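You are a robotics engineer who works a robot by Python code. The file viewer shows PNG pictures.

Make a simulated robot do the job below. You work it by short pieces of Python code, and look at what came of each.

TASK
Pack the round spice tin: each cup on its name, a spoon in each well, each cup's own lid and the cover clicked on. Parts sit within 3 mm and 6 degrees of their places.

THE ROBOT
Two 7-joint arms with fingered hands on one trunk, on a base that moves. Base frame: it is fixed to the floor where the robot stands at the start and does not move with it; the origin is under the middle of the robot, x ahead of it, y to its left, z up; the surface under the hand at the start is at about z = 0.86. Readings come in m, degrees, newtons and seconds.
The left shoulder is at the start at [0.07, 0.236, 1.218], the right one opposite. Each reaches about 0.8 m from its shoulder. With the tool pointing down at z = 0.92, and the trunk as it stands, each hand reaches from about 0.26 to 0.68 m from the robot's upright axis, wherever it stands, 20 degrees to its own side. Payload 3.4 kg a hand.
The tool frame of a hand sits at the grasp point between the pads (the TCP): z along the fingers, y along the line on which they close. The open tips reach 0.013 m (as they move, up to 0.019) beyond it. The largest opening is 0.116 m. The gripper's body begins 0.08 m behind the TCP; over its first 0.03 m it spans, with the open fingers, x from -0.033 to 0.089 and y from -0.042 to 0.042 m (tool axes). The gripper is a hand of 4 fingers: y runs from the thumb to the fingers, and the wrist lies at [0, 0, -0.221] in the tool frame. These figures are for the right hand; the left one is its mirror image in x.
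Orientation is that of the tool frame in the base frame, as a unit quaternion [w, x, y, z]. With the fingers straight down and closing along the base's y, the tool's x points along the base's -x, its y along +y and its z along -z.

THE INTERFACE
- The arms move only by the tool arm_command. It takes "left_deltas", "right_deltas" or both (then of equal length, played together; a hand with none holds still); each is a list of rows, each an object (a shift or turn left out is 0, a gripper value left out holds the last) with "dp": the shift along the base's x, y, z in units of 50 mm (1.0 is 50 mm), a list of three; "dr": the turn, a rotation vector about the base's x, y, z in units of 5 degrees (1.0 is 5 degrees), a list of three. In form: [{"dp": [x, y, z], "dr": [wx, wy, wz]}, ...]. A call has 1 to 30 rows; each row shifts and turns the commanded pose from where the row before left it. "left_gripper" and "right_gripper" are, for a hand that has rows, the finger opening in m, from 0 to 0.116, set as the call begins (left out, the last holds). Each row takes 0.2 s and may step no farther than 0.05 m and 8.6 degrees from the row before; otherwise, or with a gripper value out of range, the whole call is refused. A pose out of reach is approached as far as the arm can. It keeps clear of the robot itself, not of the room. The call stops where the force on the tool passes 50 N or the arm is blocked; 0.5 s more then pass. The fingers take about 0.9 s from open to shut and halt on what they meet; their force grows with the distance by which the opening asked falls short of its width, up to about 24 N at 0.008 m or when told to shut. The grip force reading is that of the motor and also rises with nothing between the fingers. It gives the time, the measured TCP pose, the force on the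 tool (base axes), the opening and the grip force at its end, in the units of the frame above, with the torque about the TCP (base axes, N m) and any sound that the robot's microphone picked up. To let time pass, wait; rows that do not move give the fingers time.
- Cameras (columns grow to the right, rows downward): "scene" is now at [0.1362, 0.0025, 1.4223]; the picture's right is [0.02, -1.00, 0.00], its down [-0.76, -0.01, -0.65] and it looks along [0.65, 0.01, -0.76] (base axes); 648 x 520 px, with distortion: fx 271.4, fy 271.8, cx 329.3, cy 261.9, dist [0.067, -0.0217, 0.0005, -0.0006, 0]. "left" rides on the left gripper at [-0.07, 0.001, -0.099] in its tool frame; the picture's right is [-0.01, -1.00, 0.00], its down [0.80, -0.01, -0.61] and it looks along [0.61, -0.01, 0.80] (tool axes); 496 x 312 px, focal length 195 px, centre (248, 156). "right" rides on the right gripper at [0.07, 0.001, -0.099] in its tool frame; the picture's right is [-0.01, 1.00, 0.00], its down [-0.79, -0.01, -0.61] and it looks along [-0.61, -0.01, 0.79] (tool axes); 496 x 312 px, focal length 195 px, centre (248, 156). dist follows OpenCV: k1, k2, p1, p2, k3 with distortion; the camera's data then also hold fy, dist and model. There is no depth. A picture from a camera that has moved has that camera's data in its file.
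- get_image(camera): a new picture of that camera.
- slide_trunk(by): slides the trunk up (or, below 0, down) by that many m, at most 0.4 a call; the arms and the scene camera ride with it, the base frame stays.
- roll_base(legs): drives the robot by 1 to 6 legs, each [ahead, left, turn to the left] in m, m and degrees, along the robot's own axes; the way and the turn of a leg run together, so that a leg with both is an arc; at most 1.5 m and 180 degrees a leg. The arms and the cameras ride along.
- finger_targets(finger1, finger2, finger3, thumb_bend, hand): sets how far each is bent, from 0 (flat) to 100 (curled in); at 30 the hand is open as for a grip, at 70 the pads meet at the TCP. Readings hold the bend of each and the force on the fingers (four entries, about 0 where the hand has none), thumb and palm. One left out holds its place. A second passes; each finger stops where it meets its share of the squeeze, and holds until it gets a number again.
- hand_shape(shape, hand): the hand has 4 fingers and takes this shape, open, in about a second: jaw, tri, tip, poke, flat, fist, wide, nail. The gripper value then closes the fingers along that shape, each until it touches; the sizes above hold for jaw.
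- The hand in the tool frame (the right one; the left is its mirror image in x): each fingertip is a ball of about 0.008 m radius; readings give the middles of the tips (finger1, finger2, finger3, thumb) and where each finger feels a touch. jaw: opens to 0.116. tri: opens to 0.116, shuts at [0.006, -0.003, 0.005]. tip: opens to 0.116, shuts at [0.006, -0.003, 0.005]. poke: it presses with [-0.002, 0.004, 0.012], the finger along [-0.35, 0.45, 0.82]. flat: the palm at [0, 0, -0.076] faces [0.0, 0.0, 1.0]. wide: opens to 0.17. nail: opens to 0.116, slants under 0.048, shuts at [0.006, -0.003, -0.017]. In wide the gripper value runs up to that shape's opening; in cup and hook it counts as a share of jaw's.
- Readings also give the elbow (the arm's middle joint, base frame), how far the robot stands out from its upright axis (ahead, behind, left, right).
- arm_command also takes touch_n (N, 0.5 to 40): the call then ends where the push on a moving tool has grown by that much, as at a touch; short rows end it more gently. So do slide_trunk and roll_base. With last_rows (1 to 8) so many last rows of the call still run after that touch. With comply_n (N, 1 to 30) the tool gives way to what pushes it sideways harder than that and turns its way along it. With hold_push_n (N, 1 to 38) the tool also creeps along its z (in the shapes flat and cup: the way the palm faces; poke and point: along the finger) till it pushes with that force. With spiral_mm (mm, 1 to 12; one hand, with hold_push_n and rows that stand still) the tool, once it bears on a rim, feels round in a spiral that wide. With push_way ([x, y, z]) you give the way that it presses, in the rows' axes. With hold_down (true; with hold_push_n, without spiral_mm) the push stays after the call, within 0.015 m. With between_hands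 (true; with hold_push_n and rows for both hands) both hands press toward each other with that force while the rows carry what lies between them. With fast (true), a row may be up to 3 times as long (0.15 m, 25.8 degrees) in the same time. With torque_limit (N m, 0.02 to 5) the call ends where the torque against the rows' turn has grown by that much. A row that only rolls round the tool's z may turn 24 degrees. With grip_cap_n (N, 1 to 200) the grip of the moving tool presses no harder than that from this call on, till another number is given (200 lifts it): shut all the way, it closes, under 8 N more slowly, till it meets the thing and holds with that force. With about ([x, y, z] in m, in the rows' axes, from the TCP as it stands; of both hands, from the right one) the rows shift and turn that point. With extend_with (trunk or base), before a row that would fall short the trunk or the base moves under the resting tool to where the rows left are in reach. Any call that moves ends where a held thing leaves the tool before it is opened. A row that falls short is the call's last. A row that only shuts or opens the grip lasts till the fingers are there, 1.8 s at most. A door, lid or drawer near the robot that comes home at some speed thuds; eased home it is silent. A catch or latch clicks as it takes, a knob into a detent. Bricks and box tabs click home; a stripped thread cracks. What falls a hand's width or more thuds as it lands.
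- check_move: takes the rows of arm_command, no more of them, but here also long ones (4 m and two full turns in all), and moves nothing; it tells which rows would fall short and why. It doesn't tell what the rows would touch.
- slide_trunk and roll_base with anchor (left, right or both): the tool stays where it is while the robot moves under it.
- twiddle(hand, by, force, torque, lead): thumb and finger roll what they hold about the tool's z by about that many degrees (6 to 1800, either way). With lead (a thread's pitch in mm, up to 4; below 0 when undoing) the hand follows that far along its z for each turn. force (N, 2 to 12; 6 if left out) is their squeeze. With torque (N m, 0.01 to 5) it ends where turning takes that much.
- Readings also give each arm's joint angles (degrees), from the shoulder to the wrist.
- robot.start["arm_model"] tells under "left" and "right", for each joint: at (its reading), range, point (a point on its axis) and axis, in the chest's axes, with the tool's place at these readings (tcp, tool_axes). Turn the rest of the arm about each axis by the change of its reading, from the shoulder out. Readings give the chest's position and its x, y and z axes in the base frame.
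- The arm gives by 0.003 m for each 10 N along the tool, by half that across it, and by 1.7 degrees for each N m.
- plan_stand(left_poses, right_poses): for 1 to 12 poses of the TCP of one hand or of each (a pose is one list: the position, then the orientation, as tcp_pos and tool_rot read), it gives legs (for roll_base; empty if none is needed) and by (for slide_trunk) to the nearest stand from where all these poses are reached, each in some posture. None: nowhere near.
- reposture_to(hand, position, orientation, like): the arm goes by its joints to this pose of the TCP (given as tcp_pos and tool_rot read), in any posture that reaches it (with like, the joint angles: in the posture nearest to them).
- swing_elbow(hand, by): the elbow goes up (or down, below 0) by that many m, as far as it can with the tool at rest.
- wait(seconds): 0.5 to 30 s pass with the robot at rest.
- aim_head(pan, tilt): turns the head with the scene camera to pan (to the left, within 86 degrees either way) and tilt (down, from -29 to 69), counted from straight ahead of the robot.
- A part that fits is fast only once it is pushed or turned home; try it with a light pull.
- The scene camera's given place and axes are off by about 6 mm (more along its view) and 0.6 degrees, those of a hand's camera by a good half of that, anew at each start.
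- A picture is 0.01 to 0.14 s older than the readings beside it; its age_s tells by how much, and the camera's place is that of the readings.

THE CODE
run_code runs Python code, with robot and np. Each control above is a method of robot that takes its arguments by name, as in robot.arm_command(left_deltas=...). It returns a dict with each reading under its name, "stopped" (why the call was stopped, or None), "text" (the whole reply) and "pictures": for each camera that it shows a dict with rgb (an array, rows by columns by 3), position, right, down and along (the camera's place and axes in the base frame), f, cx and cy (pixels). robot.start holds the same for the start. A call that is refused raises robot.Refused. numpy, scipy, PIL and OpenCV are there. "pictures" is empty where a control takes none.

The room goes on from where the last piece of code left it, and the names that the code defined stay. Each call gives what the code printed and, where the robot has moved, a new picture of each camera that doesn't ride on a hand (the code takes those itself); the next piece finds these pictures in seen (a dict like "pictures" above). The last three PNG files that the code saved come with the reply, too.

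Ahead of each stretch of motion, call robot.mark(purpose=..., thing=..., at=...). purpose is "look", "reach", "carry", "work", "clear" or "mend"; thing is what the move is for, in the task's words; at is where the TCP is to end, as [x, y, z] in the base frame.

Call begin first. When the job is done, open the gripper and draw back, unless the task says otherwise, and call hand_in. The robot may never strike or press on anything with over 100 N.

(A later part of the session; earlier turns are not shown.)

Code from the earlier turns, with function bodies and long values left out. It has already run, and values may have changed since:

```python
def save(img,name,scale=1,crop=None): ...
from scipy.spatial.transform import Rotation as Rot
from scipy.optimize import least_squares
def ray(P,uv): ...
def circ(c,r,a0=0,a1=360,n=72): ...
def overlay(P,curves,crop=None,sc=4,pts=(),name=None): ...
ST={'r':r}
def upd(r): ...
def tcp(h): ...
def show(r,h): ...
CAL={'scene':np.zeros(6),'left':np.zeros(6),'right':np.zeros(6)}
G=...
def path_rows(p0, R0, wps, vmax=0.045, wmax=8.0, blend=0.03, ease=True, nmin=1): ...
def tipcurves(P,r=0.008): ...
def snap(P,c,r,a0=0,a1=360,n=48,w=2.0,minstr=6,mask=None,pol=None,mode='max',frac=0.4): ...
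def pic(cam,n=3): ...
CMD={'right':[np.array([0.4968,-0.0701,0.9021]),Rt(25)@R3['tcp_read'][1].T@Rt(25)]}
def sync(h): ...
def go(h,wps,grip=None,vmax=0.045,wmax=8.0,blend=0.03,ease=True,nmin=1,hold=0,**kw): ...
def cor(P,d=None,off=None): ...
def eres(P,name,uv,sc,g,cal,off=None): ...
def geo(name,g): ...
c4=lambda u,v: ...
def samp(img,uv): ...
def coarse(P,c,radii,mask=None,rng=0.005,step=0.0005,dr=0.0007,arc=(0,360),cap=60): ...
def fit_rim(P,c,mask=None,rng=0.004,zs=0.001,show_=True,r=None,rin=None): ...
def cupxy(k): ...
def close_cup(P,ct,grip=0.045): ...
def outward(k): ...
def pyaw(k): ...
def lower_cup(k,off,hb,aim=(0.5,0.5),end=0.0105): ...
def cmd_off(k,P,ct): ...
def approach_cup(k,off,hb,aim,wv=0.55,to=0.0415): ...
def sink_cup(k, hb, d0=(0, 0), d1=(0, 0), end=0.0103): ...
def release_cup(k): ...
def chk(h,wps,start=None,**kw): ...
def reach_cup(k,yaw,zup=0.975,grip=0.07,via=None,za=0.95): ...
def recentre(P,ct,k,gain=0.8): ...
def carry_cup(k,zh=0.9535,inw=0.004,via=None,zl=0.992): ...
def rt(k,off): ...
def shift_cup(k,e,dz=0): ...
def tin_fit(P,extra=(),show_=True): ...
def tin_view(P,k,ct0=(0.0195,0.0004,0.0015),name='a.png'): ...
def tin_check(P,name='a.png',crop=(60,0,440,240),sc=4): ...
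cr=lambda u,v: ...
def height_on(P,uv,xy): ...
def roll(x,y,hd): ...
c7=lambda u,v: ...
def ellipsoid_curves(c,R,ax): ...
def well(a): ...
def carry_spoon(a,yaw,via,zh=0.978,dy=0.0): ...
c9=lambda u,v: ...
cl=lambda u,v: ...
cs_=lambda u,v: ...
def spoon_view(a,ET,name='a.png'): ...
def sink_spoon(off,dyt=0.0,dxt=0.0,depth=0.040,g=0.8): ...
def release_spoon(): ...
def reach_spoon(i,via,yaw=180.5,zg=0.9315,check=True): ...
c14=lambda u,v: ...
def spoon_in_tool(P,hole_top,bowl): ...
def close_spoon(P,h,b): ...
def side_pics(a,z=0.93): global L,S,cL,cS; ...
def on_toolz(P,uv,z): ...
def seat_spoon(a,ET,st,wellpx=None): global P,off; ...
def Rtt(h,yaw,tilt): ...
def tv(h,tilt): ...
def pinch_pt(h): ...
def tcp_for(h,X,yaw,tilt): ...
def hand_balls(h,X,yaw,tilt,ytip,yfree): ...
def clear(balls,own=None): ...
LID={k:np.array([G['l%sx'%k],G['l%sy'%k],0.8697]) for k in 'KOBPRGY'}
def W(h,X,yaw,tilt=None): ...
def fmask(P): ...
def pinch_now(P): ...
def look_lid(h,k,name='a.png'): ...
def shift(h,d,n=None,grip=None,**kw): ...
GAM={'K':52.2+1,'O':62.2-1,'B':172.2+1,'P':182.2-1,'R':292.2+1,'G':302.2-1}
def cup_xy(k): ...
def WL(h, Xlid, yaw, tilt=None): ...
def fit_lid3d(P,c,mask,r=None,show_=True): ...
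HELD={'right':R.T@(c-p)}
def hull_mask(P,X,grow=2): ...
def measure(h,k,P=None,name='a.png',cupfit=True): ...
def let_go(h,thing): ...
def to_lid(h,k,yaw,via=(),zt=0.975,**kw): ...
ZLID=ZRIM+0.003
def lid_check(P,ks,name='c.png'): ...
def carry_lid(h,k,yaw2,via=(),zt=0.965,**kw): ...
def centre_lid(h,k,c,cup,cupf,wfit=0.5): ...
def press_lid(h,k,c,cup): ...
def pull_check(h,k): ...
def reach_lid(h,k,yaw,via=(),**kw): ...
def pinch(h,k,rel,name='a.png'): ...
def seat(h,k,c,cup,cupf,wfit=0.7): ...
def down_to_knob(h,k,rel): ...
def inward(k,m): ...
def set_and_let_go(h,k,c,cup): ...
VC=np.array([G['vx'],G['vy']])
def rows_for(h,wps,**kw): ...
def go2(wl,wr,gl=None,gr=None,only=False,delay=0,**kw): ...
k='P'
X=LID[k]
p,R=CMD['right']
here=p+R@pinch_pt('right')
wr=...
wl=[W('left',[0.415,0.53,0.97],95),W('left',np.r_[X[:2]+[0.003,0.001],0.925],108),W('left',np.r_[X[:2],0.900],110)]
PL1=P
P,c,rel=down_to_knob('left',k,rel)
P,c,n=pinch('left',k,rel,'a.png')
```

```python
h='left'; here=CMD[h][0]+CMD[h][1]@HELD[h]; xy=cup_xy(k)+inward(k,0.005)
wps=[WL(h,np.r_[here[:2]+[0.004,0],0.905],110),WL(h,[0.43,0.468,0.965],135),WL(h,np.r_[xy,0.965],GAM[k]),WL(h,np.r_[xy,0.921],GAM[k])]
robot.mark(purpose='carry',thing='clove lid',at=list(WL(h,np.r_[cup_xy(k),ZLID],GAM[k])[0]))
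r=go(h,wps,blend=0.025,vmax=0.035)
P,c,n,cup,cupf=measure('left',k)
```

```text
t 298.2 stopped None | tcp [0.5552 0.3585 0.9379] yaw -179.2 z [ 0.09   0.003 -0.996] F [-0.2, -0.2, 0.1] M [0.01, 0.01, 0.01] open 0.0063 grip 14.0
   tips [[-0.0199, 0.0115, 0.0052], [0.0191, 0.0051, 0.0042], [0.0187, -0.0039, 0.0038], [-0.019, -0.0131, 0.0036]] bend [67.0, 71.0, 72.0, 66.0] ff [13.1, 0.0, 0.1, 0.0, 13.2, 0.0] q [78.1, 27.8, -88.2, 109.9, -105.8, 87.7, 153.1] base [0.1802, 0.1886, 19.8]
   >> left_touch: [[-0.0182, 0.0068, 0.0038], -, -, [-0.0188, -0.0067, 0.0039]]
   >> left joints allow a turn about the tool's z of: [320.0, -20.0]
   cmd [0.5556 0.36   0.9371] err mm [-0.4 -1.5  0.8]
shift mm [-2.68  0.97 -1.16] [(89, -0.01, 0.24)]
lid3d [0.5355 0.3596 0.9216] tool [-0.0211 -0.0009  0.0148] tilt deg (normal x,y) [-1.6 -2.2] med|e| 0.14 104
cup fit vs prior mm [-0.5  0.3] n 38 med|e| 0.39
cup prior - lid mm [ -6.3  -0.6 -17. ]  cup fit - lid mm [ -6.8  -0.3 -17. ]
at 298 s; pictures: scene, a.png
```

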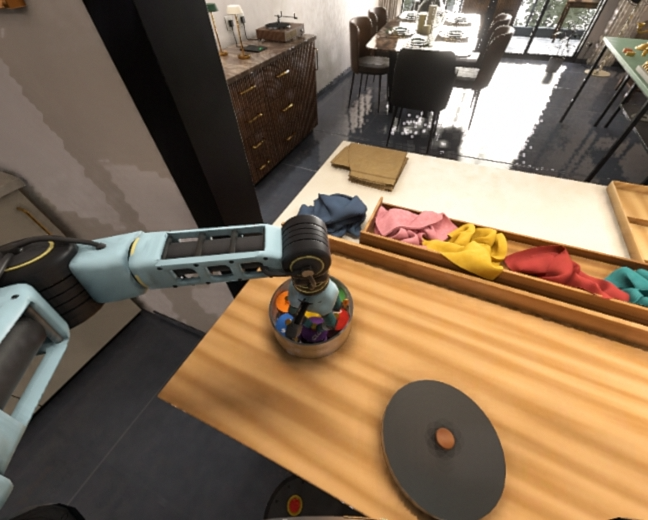

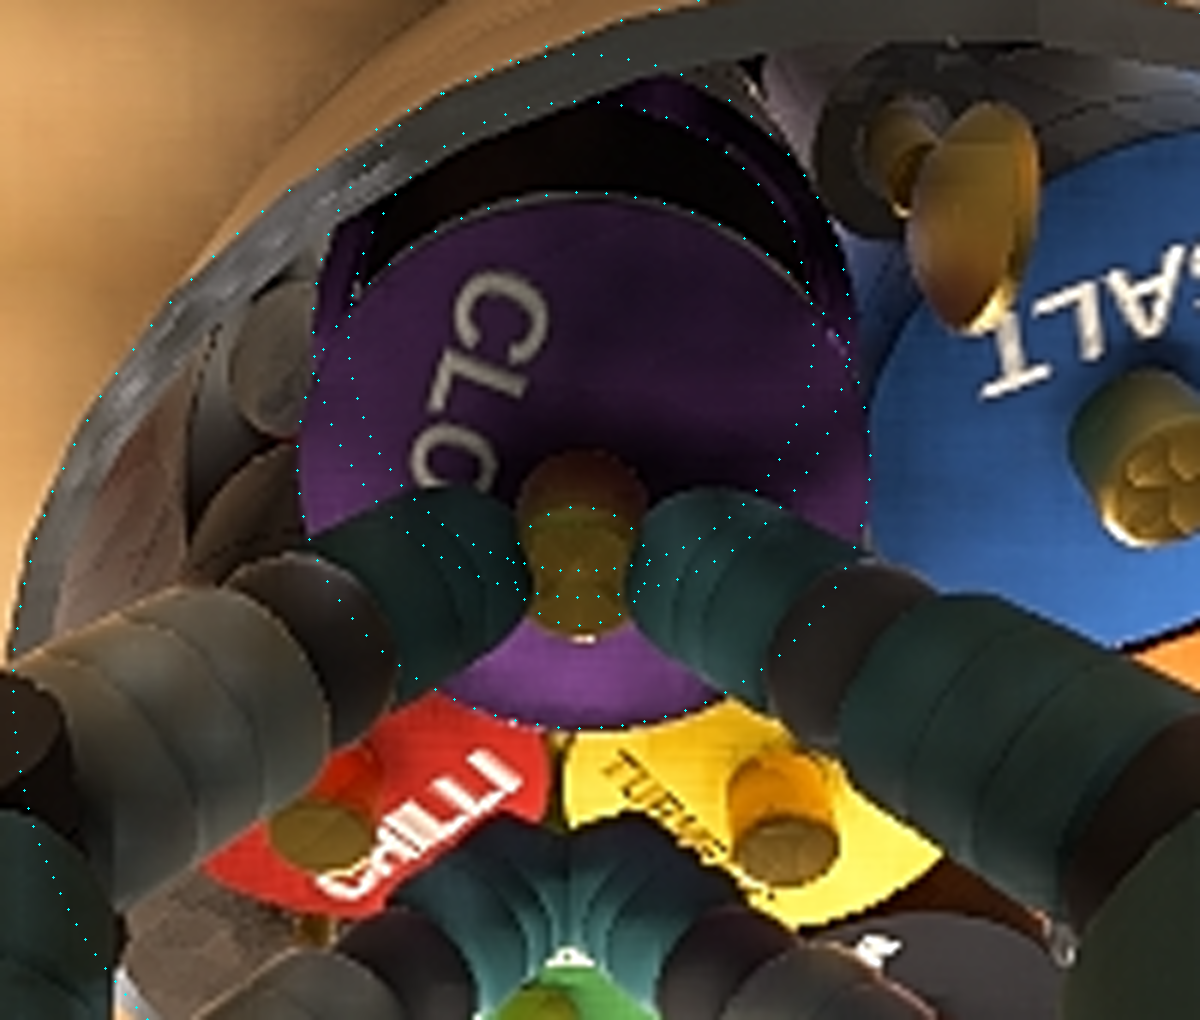

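```python
ok,P,c,cup=seat('left',k,c,cup,cupf,0.3); print(ok)
```

```text
t 299.2 stopped None | tcp [0.55   0.3581 0.9276] yaw -178.9 z [ 0.088  0.005 -0.996] F [-0.7, -0.8, -0.8] M [0.01, -0.01, 0.03] open 0.0063 grip 13.5
   tips [[-0.0199, 0.0115, 0.0052], [0.0191, 0.0051, 0.0042], [0.0187, -0.0039, 0.0038], [-0.019, -0.0131, 0.0036]] bend [67.0, 71.0, 72.0, 66.0] ff [13.2, 0.0, 0.0, 0.0, 13.1, 0.0] q [77.0, 28.4, -89.1, 111.0, -107.1, 86.9, 154.1] base [0.1802, 0.1886, 19.8]
   >> left_touch: [[-0.0185, 0.0069, 0.0036], -, -, [-0.0191, -0.0069, 0.0038]]
   >> left joints allow a turn about the tool's z of: [330.0, -20.0]
   cmd [0.5498 0.3596 0.9289] err mm [ 0.2 -1.5 -1.3]
shift mm [-2.89  1.48 -0.69] [(100, 0.0, 0.24)]
lid3d [0.5291 0.3591 0.9122] tool [-0.0206 -0.0008  0.0142] tilt deg (normal x,y) [ 0.2 -1.7] med|e| 0.12 70
cup prior - lid mm [-0.2  0.4 -7.2]  cup fit - lid mm [-0.2  0.4 -7.2]
resync [-0.0001 -0.0007 -0.0002]
t 300.9 stopped None | tcp [0.5484 0.3598 0.9235] yaw -178.7 z [ 0.086  0.001 -0.996] F [0.4, 0.7, 14.5] M [-0.02, 0.3, 0.0] open 0.0067 grip 13.7
   tips [[-0.0191, 0.0112, 0.0042], [0.0191, 0.0051, 0.0042], [0.0187, -0.0039, 0.0038], [-0.019, -0.0131, 0.0036]] bend [68.0, 71.0, 72.0, 66.0] ff [16.9, 0.0, 0.0, 0.0, 17.2, 0.0] q [76.5, 28.4, -89.3, 110.5, -107.5, 86.5, 153.9] base [0.1802, 0.1886, 19.8]
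   >> left_touch: [[-0.0179, 0.0061, 0.0043], -, -, [-0.0186, -0.0071, 0.0037]]
   >> left joints allow a turn about the tool's z of: [330.0, -20.0]
   >> heard: snap
   cmd [0.5495 0.3592 0.917 ] err mm [-1.1  0.6  6.5]
shift mm [-2.45  1.08 -1.72] [(117, -0.0, 0.33)]
lid3d [0.529  0.3581 0.9087] tool [-0.0204 -0.0007  0.0125] tilt deg (normal x,y) [-0.5 -0.2] med|e| 0.10 68
cup prior - lid mm [ 0.2  1.  -4.8]  cup fit - lid mm [ 0.2  1.  -4.8]
SNAP True
t 302.2 stopped None | tcp [0.5482 0.3581 0.9291] yaw -178.7 z [ 0.088  0.003 -0.996] F [0.4, 0.1, -0.9] M [-0.03, -0.03, 0.02] open 0.0062 grip 13.9
   tips [[-0.0191, 0.0112, 0.0042], [0.0191, 0.0051, 0.0042], [0.0187, -0.0039, 0.0038], [-0.019, -0.0131, 0.0036]] bend [68.0, 71.0, 72.0, 66.0] ff [14.1, 0.0, 0.0, 0.0, 14.0, 0.0] q [77.0, 28.5, -88.9, 111.2, -107.1, 87.1, 154.3] base [0.1802, 0.1886, 19.8]
   >> left_mean force: [-0.2, -0.24, -1.03]
   >> left_touch: [[-0.0176, 0.0057, 0.0043], -, -, [-0.0186, -0.007, 0.0043]]
   >> right_mean force: [0.21, 0.11, 0.02]
   >> left joints allow a turn about the tool's z of: [330.0, -20.0]
   cmd [0.5495 0.3592 0.9283] err mm [-1.3 -1.1  0.8]
shift mm [-2.15  2.21 -1.31] [(121, 0.03, 0.32)]
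lid3d [0.5295 0.3592 0.9125] tool [-0.0204 -0.0007  0.0141] tilt deg (normal x,y) [-1.3  0. ] med|e| 0.11 71
cup prior - lid mm [ 0.   1.1 -8.1]  cup fit - lid mm [ 0.   1.1 -8.1]
PULL -1.03
off nominal mm [-1.7 -1. ]
t 302.8 stopped None | tcp [0.5495 0.3608 0.9251] yaw -178.7 z [ 0.088  0.003 -0.996] F [-0.2, 1.3, 4.2] M [0.03, 0.05, -0.02] open 0.0062 grip 14.5
   tips [[-0.0191, 0.0112, 0.0042], [0.0191, 0.0051, 0.0042], [0.0187, -0.0039, 0.0038], [-0.019, -0.0131, 0.0036]] bend [68.0, 71.0, 72.0, 66.0] ff [13.9, 0.0, 0.0, 0.1, 15.1, 0.0] q [76.6, 28.4, -89.2, 110.7, -107.6, 86.7, 154.0] base [0.1802, 0.1886, 19.8]
   >> left_touch: [[-0.0184, 0.0064, 0.0039], -, -, [-0.0189, -0.0067, 0.0042]]
   >> left joints allow a turn about the tool's z of: [330.0, -20.0]
   cmd [0.5505 0.3598 0.9228] err mm [-1.   1.   2.3]
t 303.7 stopped None | tcp [0.5495 0.3608 0.9249] yaw -178.7 z [ 0.088  0.003 -0.996] F [-0.4, -0.2, -0.4] M [-0.02, 0.01, -0.02] open 0.0253 grip 0.0
   tips [[-0.0194, 0.0202, 0.0044], [0.0192, 0.0187, 0.0044], [0.0185, -0.0194, 0.0048], [-0.0191, -0.0212, 0.0042]] bend [62.0, 63.0, 63.0, 60.0] ff [0.1, 0.1, 0.1, 0.1, 0.1, 0.0] q [76.6, 28.5, -89.2, 110.7, -107.5, 86.8, 153.9] base [0.1802, 0.1886, 19.8]
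   >> left joints allow a turn about the tool's z of: [330.0, -20.0]
   cmd [0.5505 0.3601 0.9248] err mm [-1.   0.7  0.1]
True
at 304 s; pictures: scene, b.png, a.png, c.png
```

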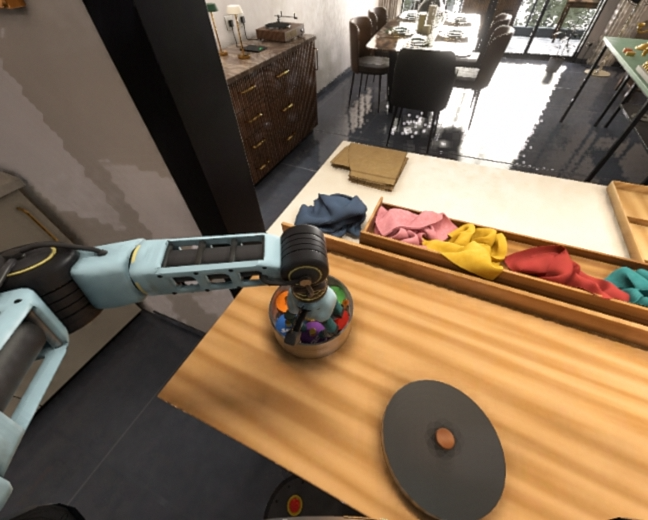

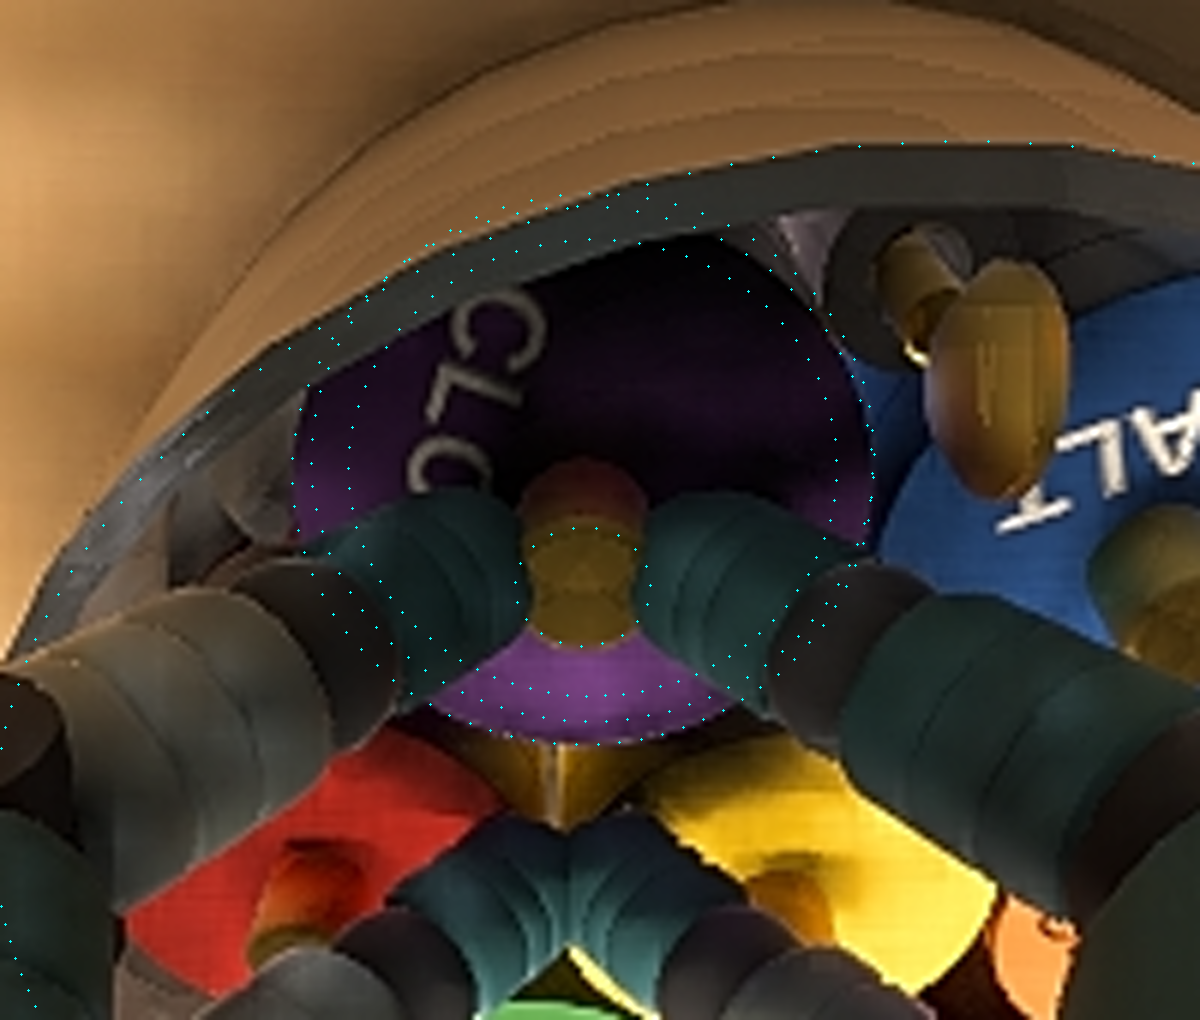

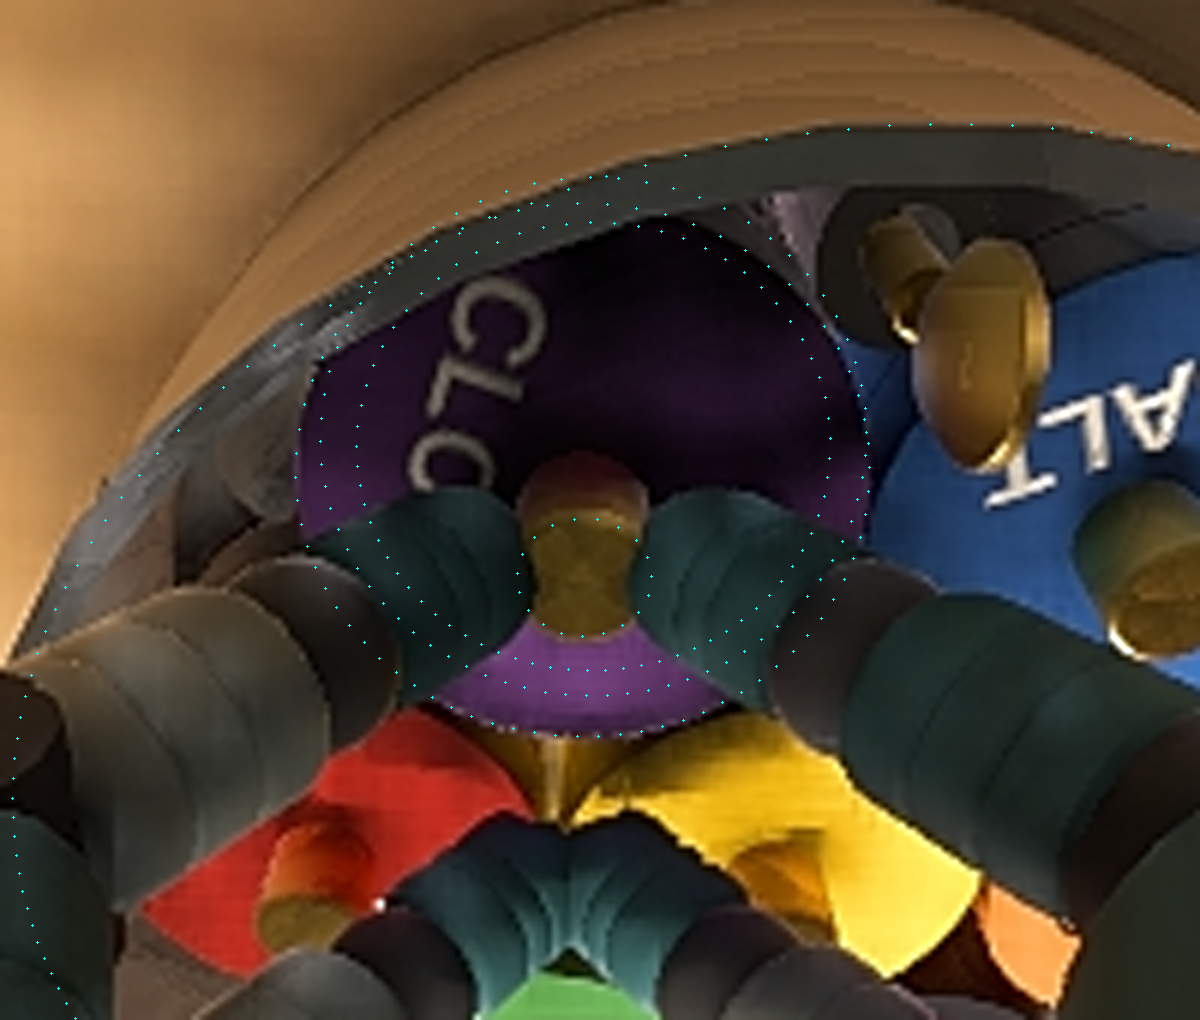

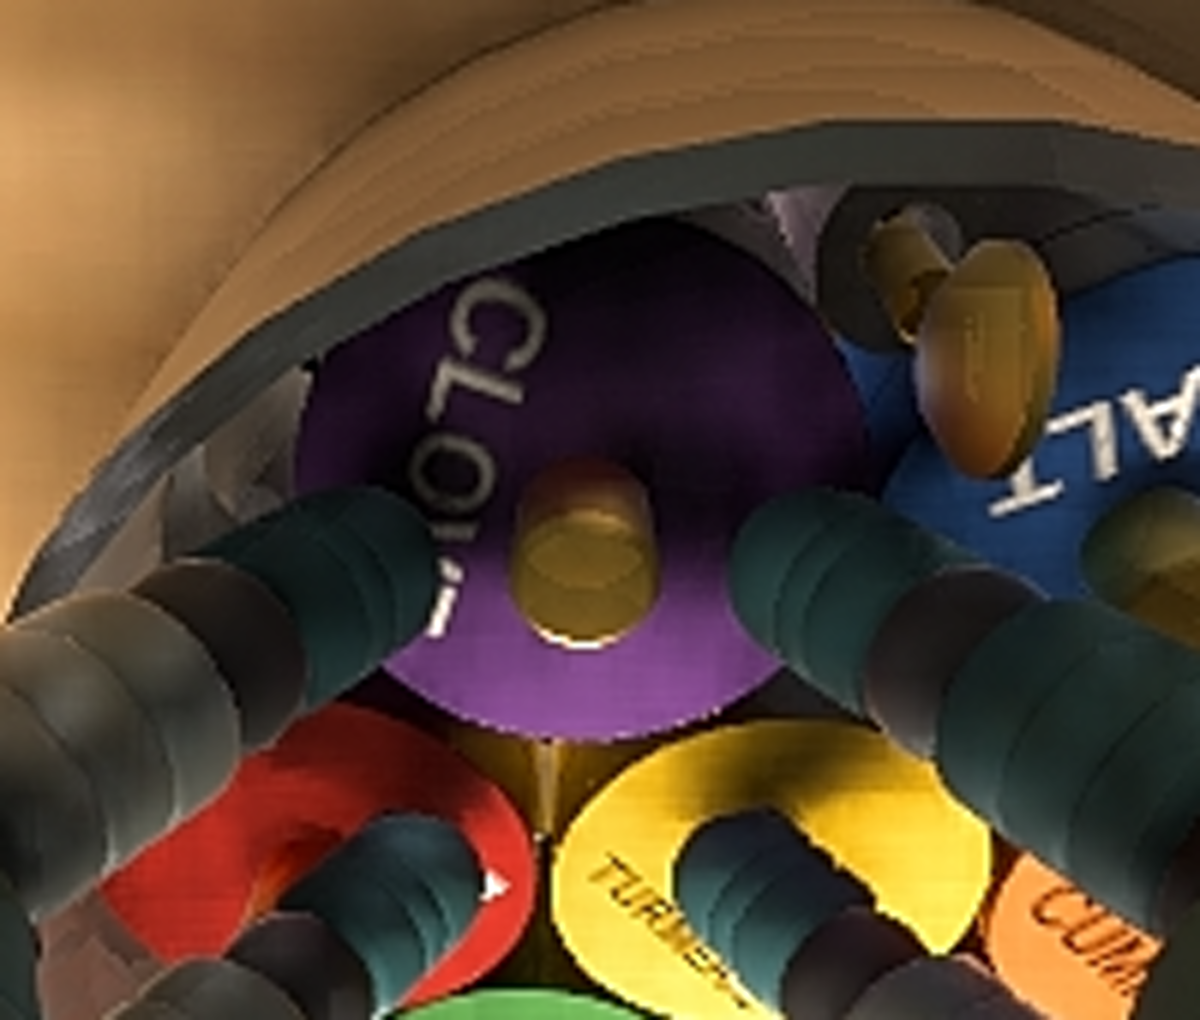

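```python
h='left'; p=CMD[h][0]
robot.mark(purpose='clear',thing='clove lid',at=[p[0],p[1],1.0])
r=go(h,[([p[0],p[1],1.0],ST['yawleft'],tv(h,3))],vmax=0.03,grip=None)
P=pic(h,5); PL2=P; lid_check(P,'KOBPRGY','a.png')
Ps=pic('scene',6); save(Ps['rgb'],'b.png',7,(370,370,520,520))
save(PL1['rgb'],'c.png',10,(160,245,280,305))
```

```text
t 305.1 stopped None | tcp [0.5516 0.3599 1.0011] yaw -178.7 z [ 0.05   0.005 -0.999] F [0.2, -0.2, 1.0] M [0.02, 0.0, -0.01] open 0.0253 grip 0.0
   tips [[-0.0197, 0.0204, 0.005], [0.0191, 0.0198, 0.004], [0.0185, -0.0199, 0.0047], [-0.019, -0.0196, 0.0042]] bend [61.0, 62.0, 62.0, 61.0] ff [0.0, 0.0, 0.1, 0.0, 0.0, 0.0] q [83.1, 27.5, -82.0, 110.2, -96.9, 95.4, 153.3] base [0.1802, 0.1886, 19.8]
   >> left joints allow a turn about the tool's z of: [320.0, -20.0]
   cmd [0.5505 0.3601 1.    ] err mm [ 1.1 -0.2  1.1]
shift mm [-3.03  0.29  0.52] [(134, -0.01, 0.14)]
  lid K off its place mm [1.3 0.2 0.2]
  lid O off its place mm [-1.1  0.5  0.2]
  lid B off its place mm [-1.2  0.2  0.4]
  lid P off its place mm [-0.4  1.4  0.3]
  lid R off its place mm [ 1.5 -0.   0.2]
  lid G off its place mm [ 0.7 -0.3 -0.7]
  lid Y off its place mm [0.4 0.2 0.6]
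at 305 s; pictures: scene, a.png, b.png, c.png
```

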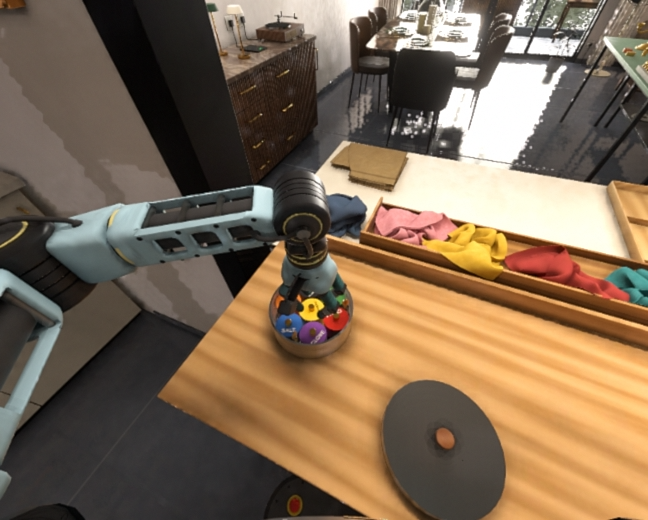

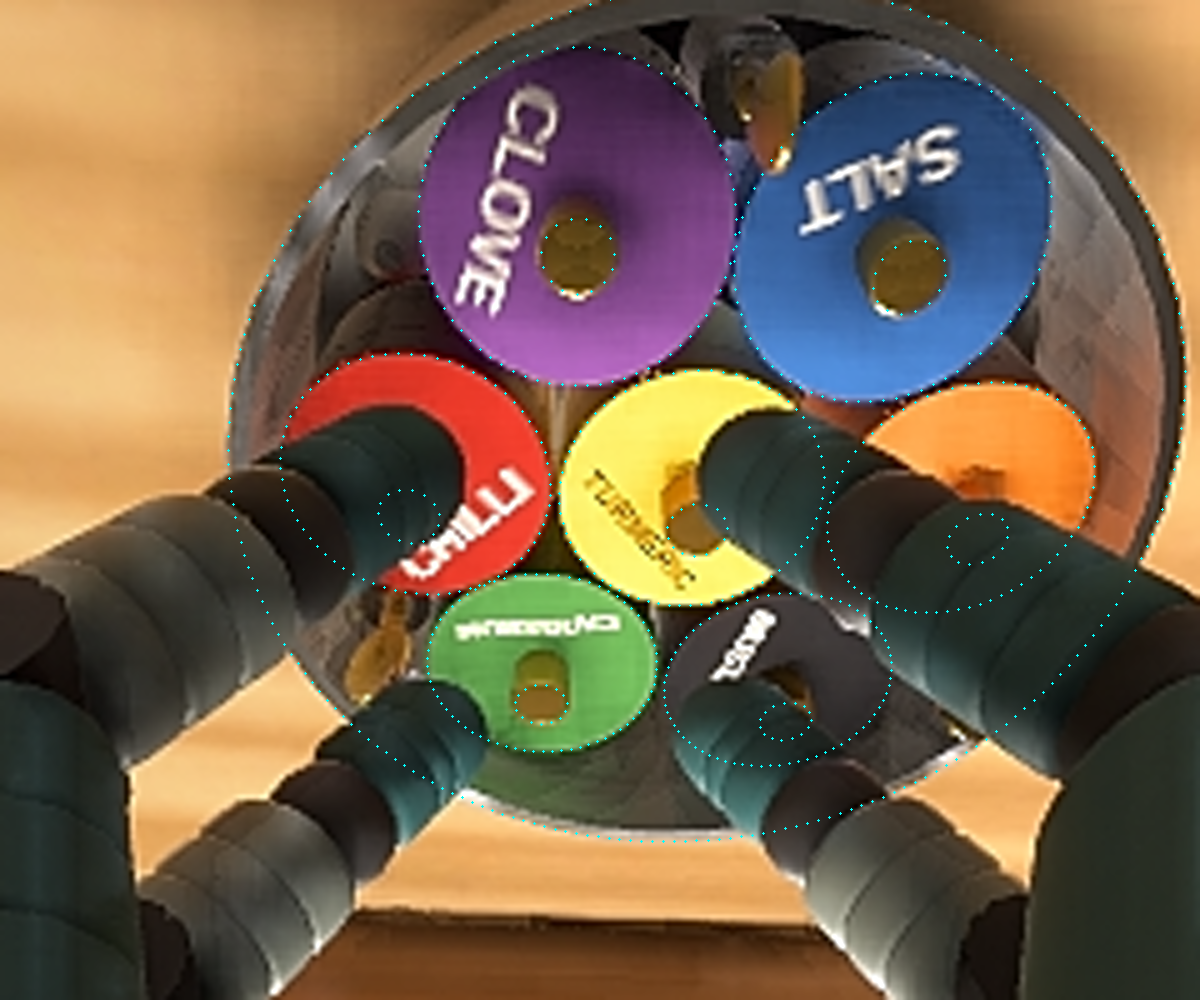

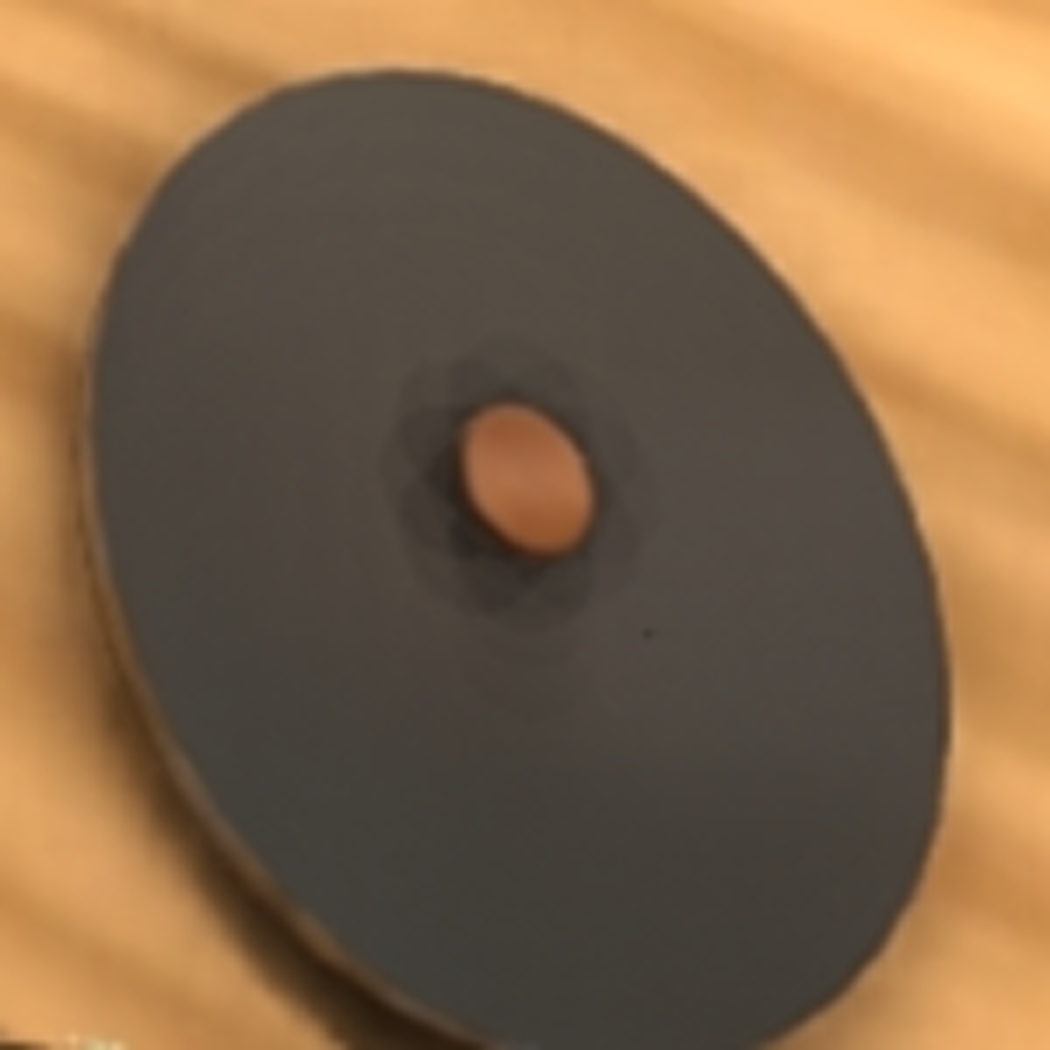

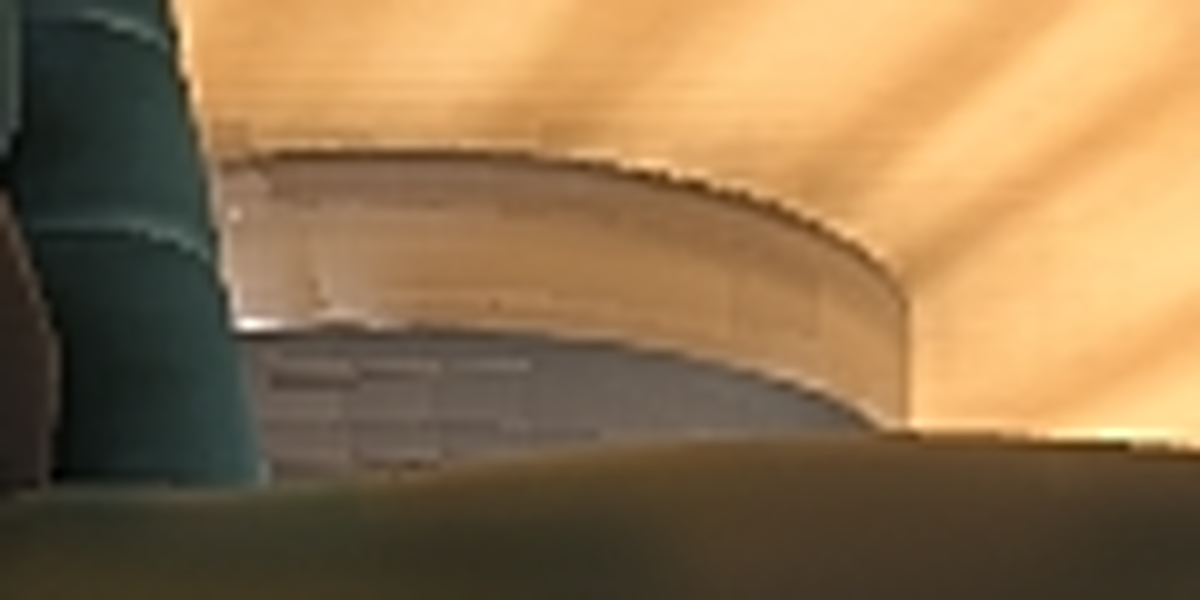

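```python
for yaw in (60,90,120,150):
    print(yaw,chk(h,[W(h,[0.50,0.22,0.99],(yaw+181)/2,3),W(h,np.r_[VC,0.96],yaw,3),W(h,np.r_[VC,0.895],yaw,3)]))
print(ST['r']['right_elbow'],ST['r']['left_elbow'])
Q=cor(Ps); print(Ps['position'])
m=np.zeros(Ps['rgb'].shape[:2],np.uint8)
c=fit_rim(Ps,np.r_[VC,G['zv']],m,rng=0.004,zs=0.002,r=G['rv'],rin=0)
ck=fit_rim(Ps,np.r_[VC,0.910],m,rng=0.004,zs=0.001,r=0.014,rin=0)
overlay(Q,[circ(c,G['rv'],n=120),circ(ck,0.014,n=30)],(370,370,520,520),7,name='a.png');
```

```text
60 (18, 'every row is in reach')
90 (14, 'every row is in reach')
120 (11, 'every row is in reach')
150 (9, 'every row is in reach')
[0.3139, -0.2859, 1.2276] [0.3711, 0.6165, 1.1916]
[0.3073 0.232  1.4201]
rim world [0.4459 0.0937 0.8882] tool [0.4459 0.0937 0.8882] med|e| 0.12 97
rim world [0.4505 0.09   0.8946] tool [0.4505 0.09   0.8946] med|e| 0.11 120
at 305 s; pictures: scene, a.png
```

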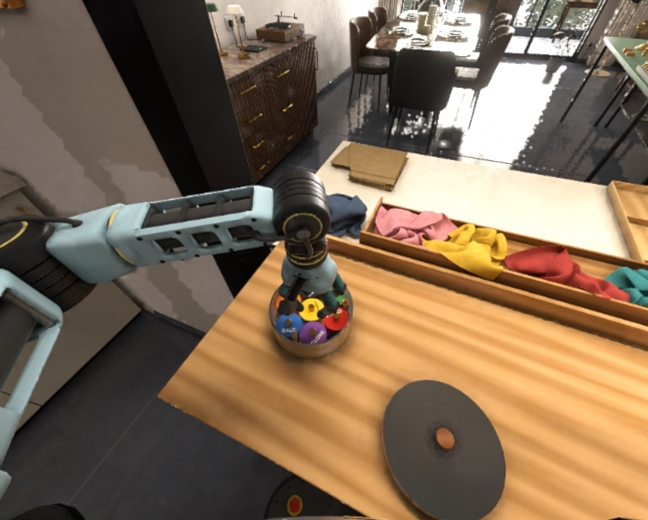

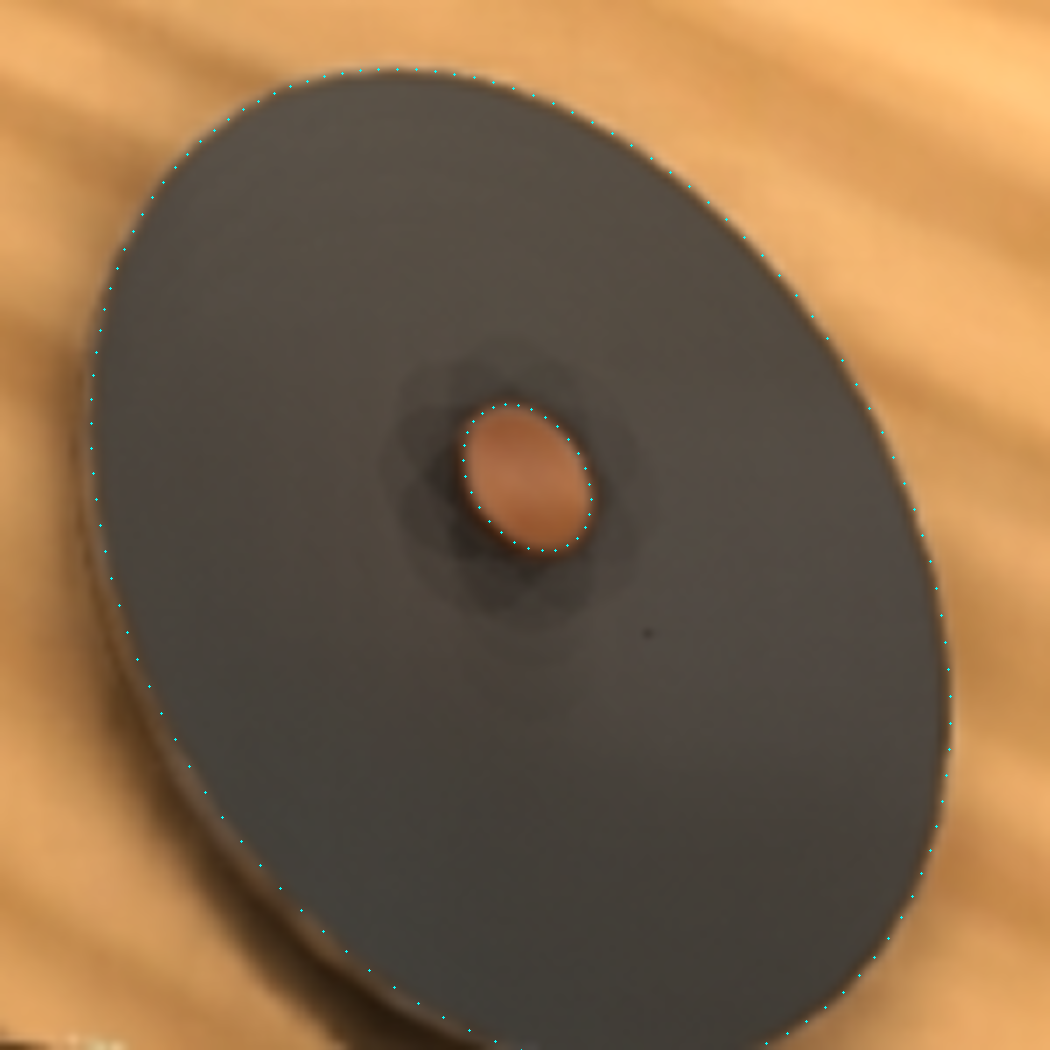

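```python
yaw=140
robot.mark(purpose='reach',thing='cover',at=list(W(h,np.r_[VC,0.90],yaw,3)[0]))
r=go(h,[W(h,[0.50,0.23,0.995],160,3),W(h,np.r_[VC,0.965],yaw,3),W(h,np.r_[VC,0.928],yaw,3)],grip=0.046,vmax=0.04)
P=pic(h,4); PC1=P; m=fmask(P)
cv=fit_rim(P,np.r_[VC,G['zv']],m,rng=0.005,zs=0.002,r=G['rv'],rin=0)
ck=fit_rim(P,np.r_[cv[:2],0.910],m,rng=0.004,zs=0.001,r=0.0135,rin=0)
overlay(cor(P),[circ(cv,G['rv'],n=200),circ(ck,0.0135,n=40),circ(cv,0.0135,n=40)]+tipcurves(P),(0,0,496,312),3,name='a.png')
overlay(cor(P),[circ(ck,0.0135,n=40),circ(cv,0.0135,n=40)]+tipcurves(P),(180,40,320,160),8,name='b.png'); print(cv-pinch_now(P),ck-pinch_now(P))
```

```text
t 307.5 stopped None | tcp [0.4576 0.0808 0.9328] yaw 140.1 z [ 0.041 -0.034 -0.999] F [-0.2, -0.4, -1.1] M [0.0, -0.01, 0.01] open 0.0465 grip 0.1
   tips [[-0.019, 0.0311, 0.0043], [0.0189, 0.0313, 0.0043], [0.0191, -0.0309, 0.0045], [-0.0182, -0.0304, 0.0046]] bend [54.0, 54.0, 54.0, 53.0] ff [0.0, 0.0, 0.0, 0.0, 0.1, 0.1] q [78.5, -21.4, -95.4, 90.7, -103.2, 87.2, 143.0] base [0.1802, 0.1886, 19.8]
   >> left joints allow a turn about the tool's z of: [310.0, -30.0]
   cmd [0.4597 0.0818 0.9327] err mm [-2.1 -1.   0.1]
rim world [0.4431 0.0953 0.8867] tool [-0.0215 -0.0015  0.0427] med|e| 0.13 41
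rim world [0.4432 0.0949 0.9087] tool [-0.0201 -0.0013  0.0208] med|e| 0.18 112
[ 0.0006  0.0015 -0.0391] [ 0.0007  0.0012 -0.0171]
at 308 s; pictures: scene, a.png, b.png
```

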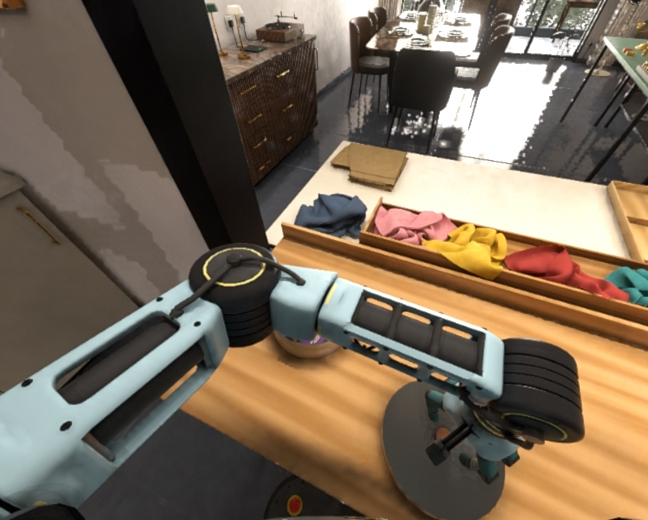

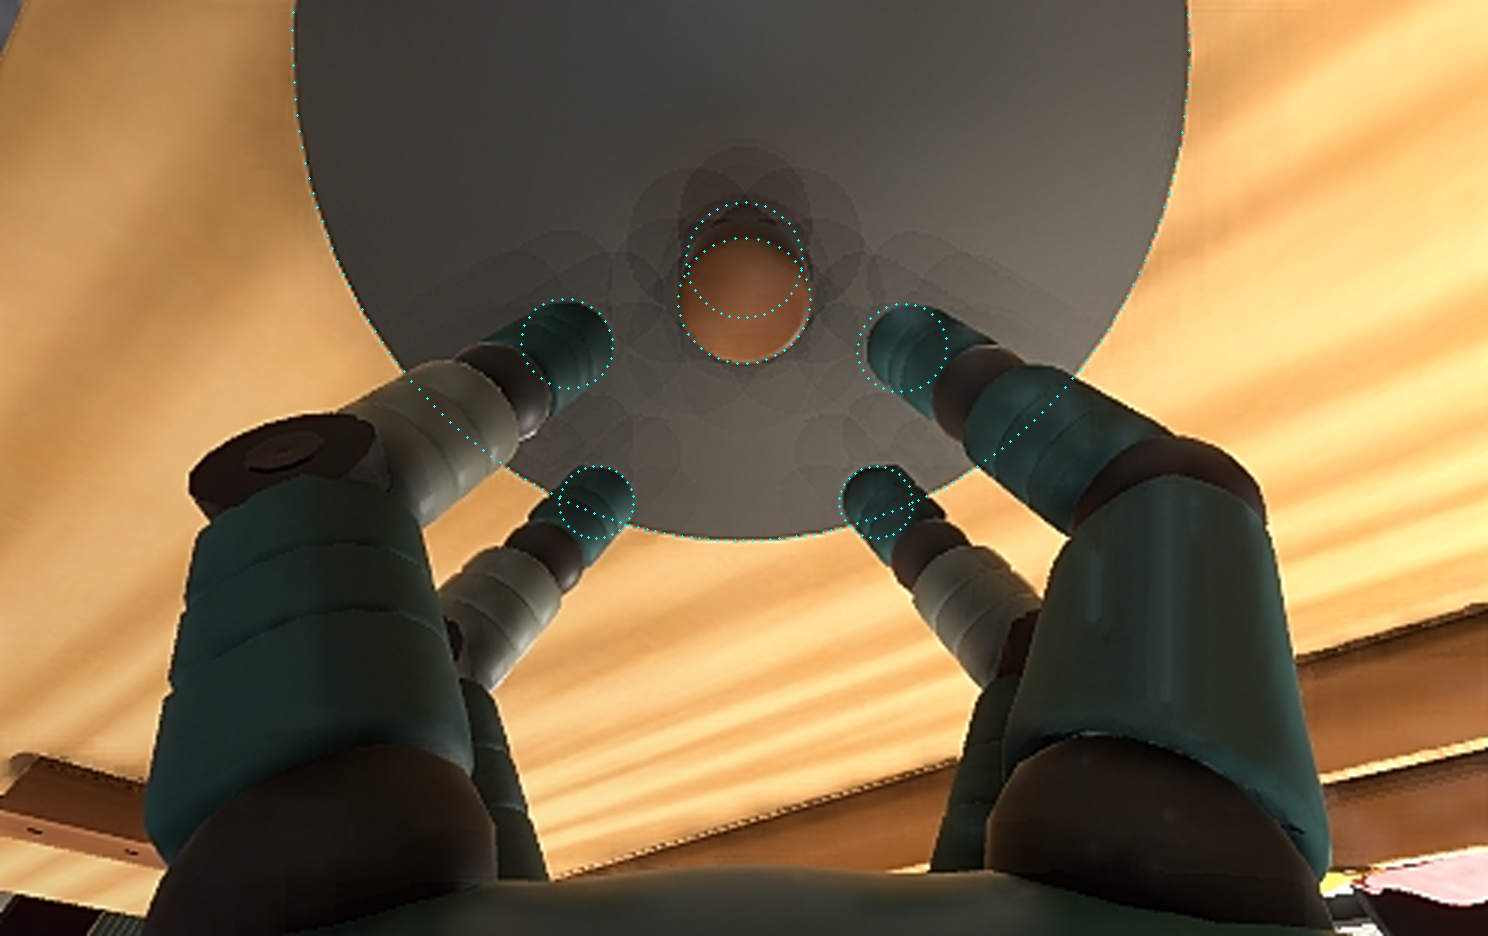

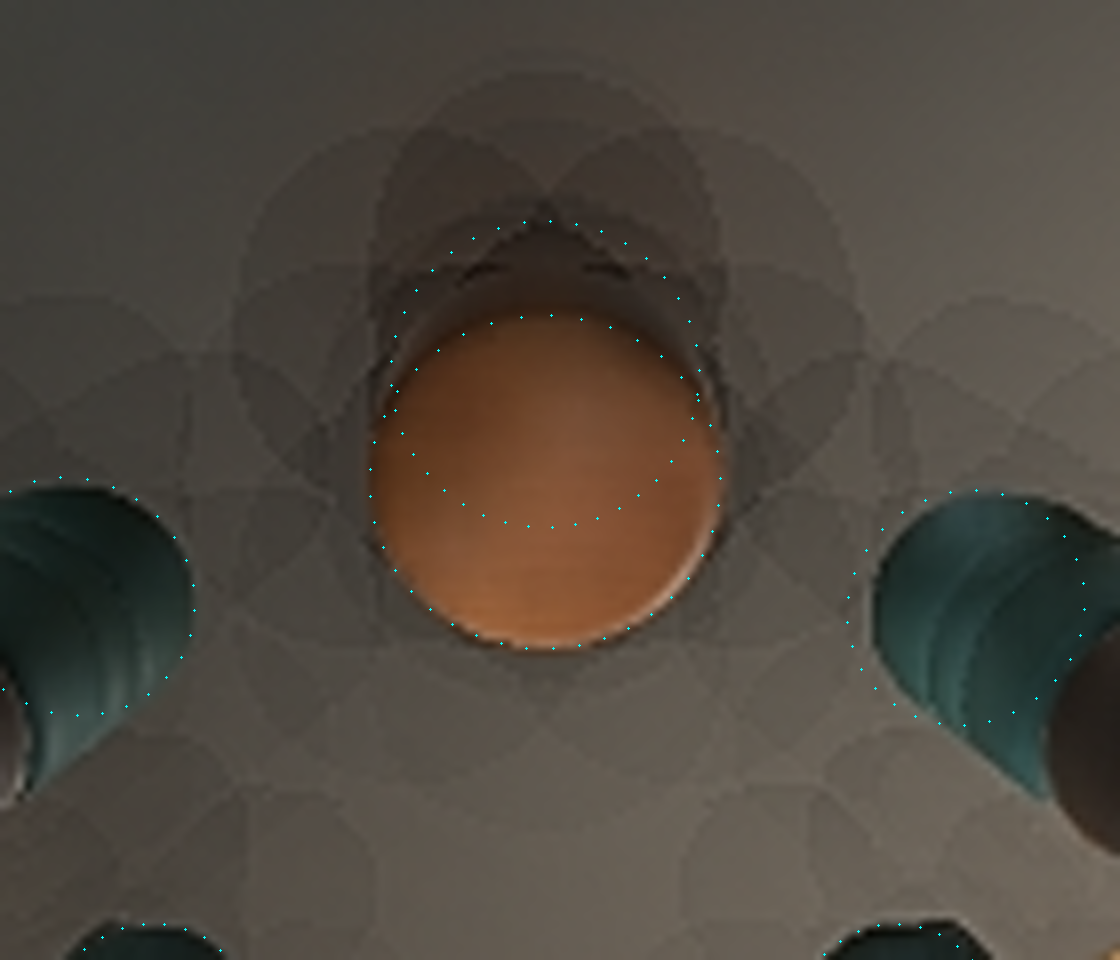

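```python
def look_cover(h,cv,name='a.png'):
    P=pic(h,4); m=fmask(P); Q=cor(P); r=G['rv']
    c=fit_rim(P,cv,m,rng=0.004,zs=0.003,r=r,rin=0,show_=False)
    k0=fit_rim(P,c+[0,0,0.022],m,rng=0.004,zs=0.001,r=0.0135,rin=0,show_=False)
    uv,sc=snap(P,c,r,0,360,300,3,mask=m,minstr=6); D=ray(Q,uv); o=Q['position']
    uk,sk=snap(P,k0,0.0135,0,360,90,2,mask=m,minstr=6); Dk=ray(Q,uk)
    def f(x):
        n=np.r_[x[3:5],1]; n/=np.linalg.norm(n); X=o+D*(((x[:3]-o)@n)/(D@n))[:,None]; ck=x[:3]+0.022*n; Xk=o+Dk*(((ck-o)@n)/(Dk@n))[:,None]
        return np.r_[(np.linalg.norm(X-x[:3],axis=1)-r)*sc,(np.linalg.norm(Xk-ck,axis=1)-0.0135)*sk*0.5]
    s=least_squares(f,np.r_[c,0,0],loss='soft_l1',f_scale=0.3,x_scale=[0.001]*3+[0.02]*2); c=s.x[:3]; n=np.r_[s.x[3:],1]; n/=np.linalg.norm(n)
    p,R=P['tcp']; print('cover top',c,'tool',R.T@(c-p),'rel pinch mm',((c-pinch_now(P))*1000).round(1),'tilt deg',np.degrees(s.x[3:]).round(2),'med|e| %.2f'%np.median(abs(s.fun)),len(uv),len(uk))
    Rn=Rot.from_rotvec(np.cross([0,0,1],n)).as_matrix()
    overlay(Q,[c+circ(np.zeros(3),r,n=200)@Rn.T,c+circ(np.array([0,0,0.022]),0.0135,n=40)@Rn.T]+tipcurves(P),(40,0,456,260),3,name=name)
    return P,c,n
_=look_cover.__name__
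rel=cv-pinch_now(P)
r=shift(h,[rel[0]*0.7,rel[1]*0.7,rel[2]+0.0135],3)
P,cv,n=look_cover(h,cv)
```

```text
t 308.6 stopped None | tcp [0.4592 0.0821 0.9055] yaw 140.1 z [ 0.039 -0.033 -0.999] F [-0.1, 0.1, 0.1] M [0.04, 0.01, 0.0] open 0.0465 grip 0.1
   tips [[-0.019, 0.0311, 0.0043], [0.0189, 0.0313, 0.0043], [0.0191, -0.0309, 0.0045], [-0.0182, -0.0304, 0.0046]] bend [54.0, 54.0, 54.0, 53.0] ff [0.0, 0.0, 0.1, 0.1, 0.1, 0.0] q [76.4, -21.2, -98.9, 89.4, -105.1, 84.2, 142.5] base [0.1802, 0.1886, 19.8]
   >> left joints allow a turn about the tool's z of: [310.0, -30.0]
   cmd [0.4601 0.0828 0.9071] err mm [-0.9 -0.7 -1.6]
cover top [0.4435 0.0965 0.8879] tool [-0.0202 -0.0005  0.0159] rel pinch mm [ -0.1   0.7 -12.3] tilt deg [-0.1  -0.02] med|e| 0.17 110 84
at 309 s; pictures: scene, a.png
```

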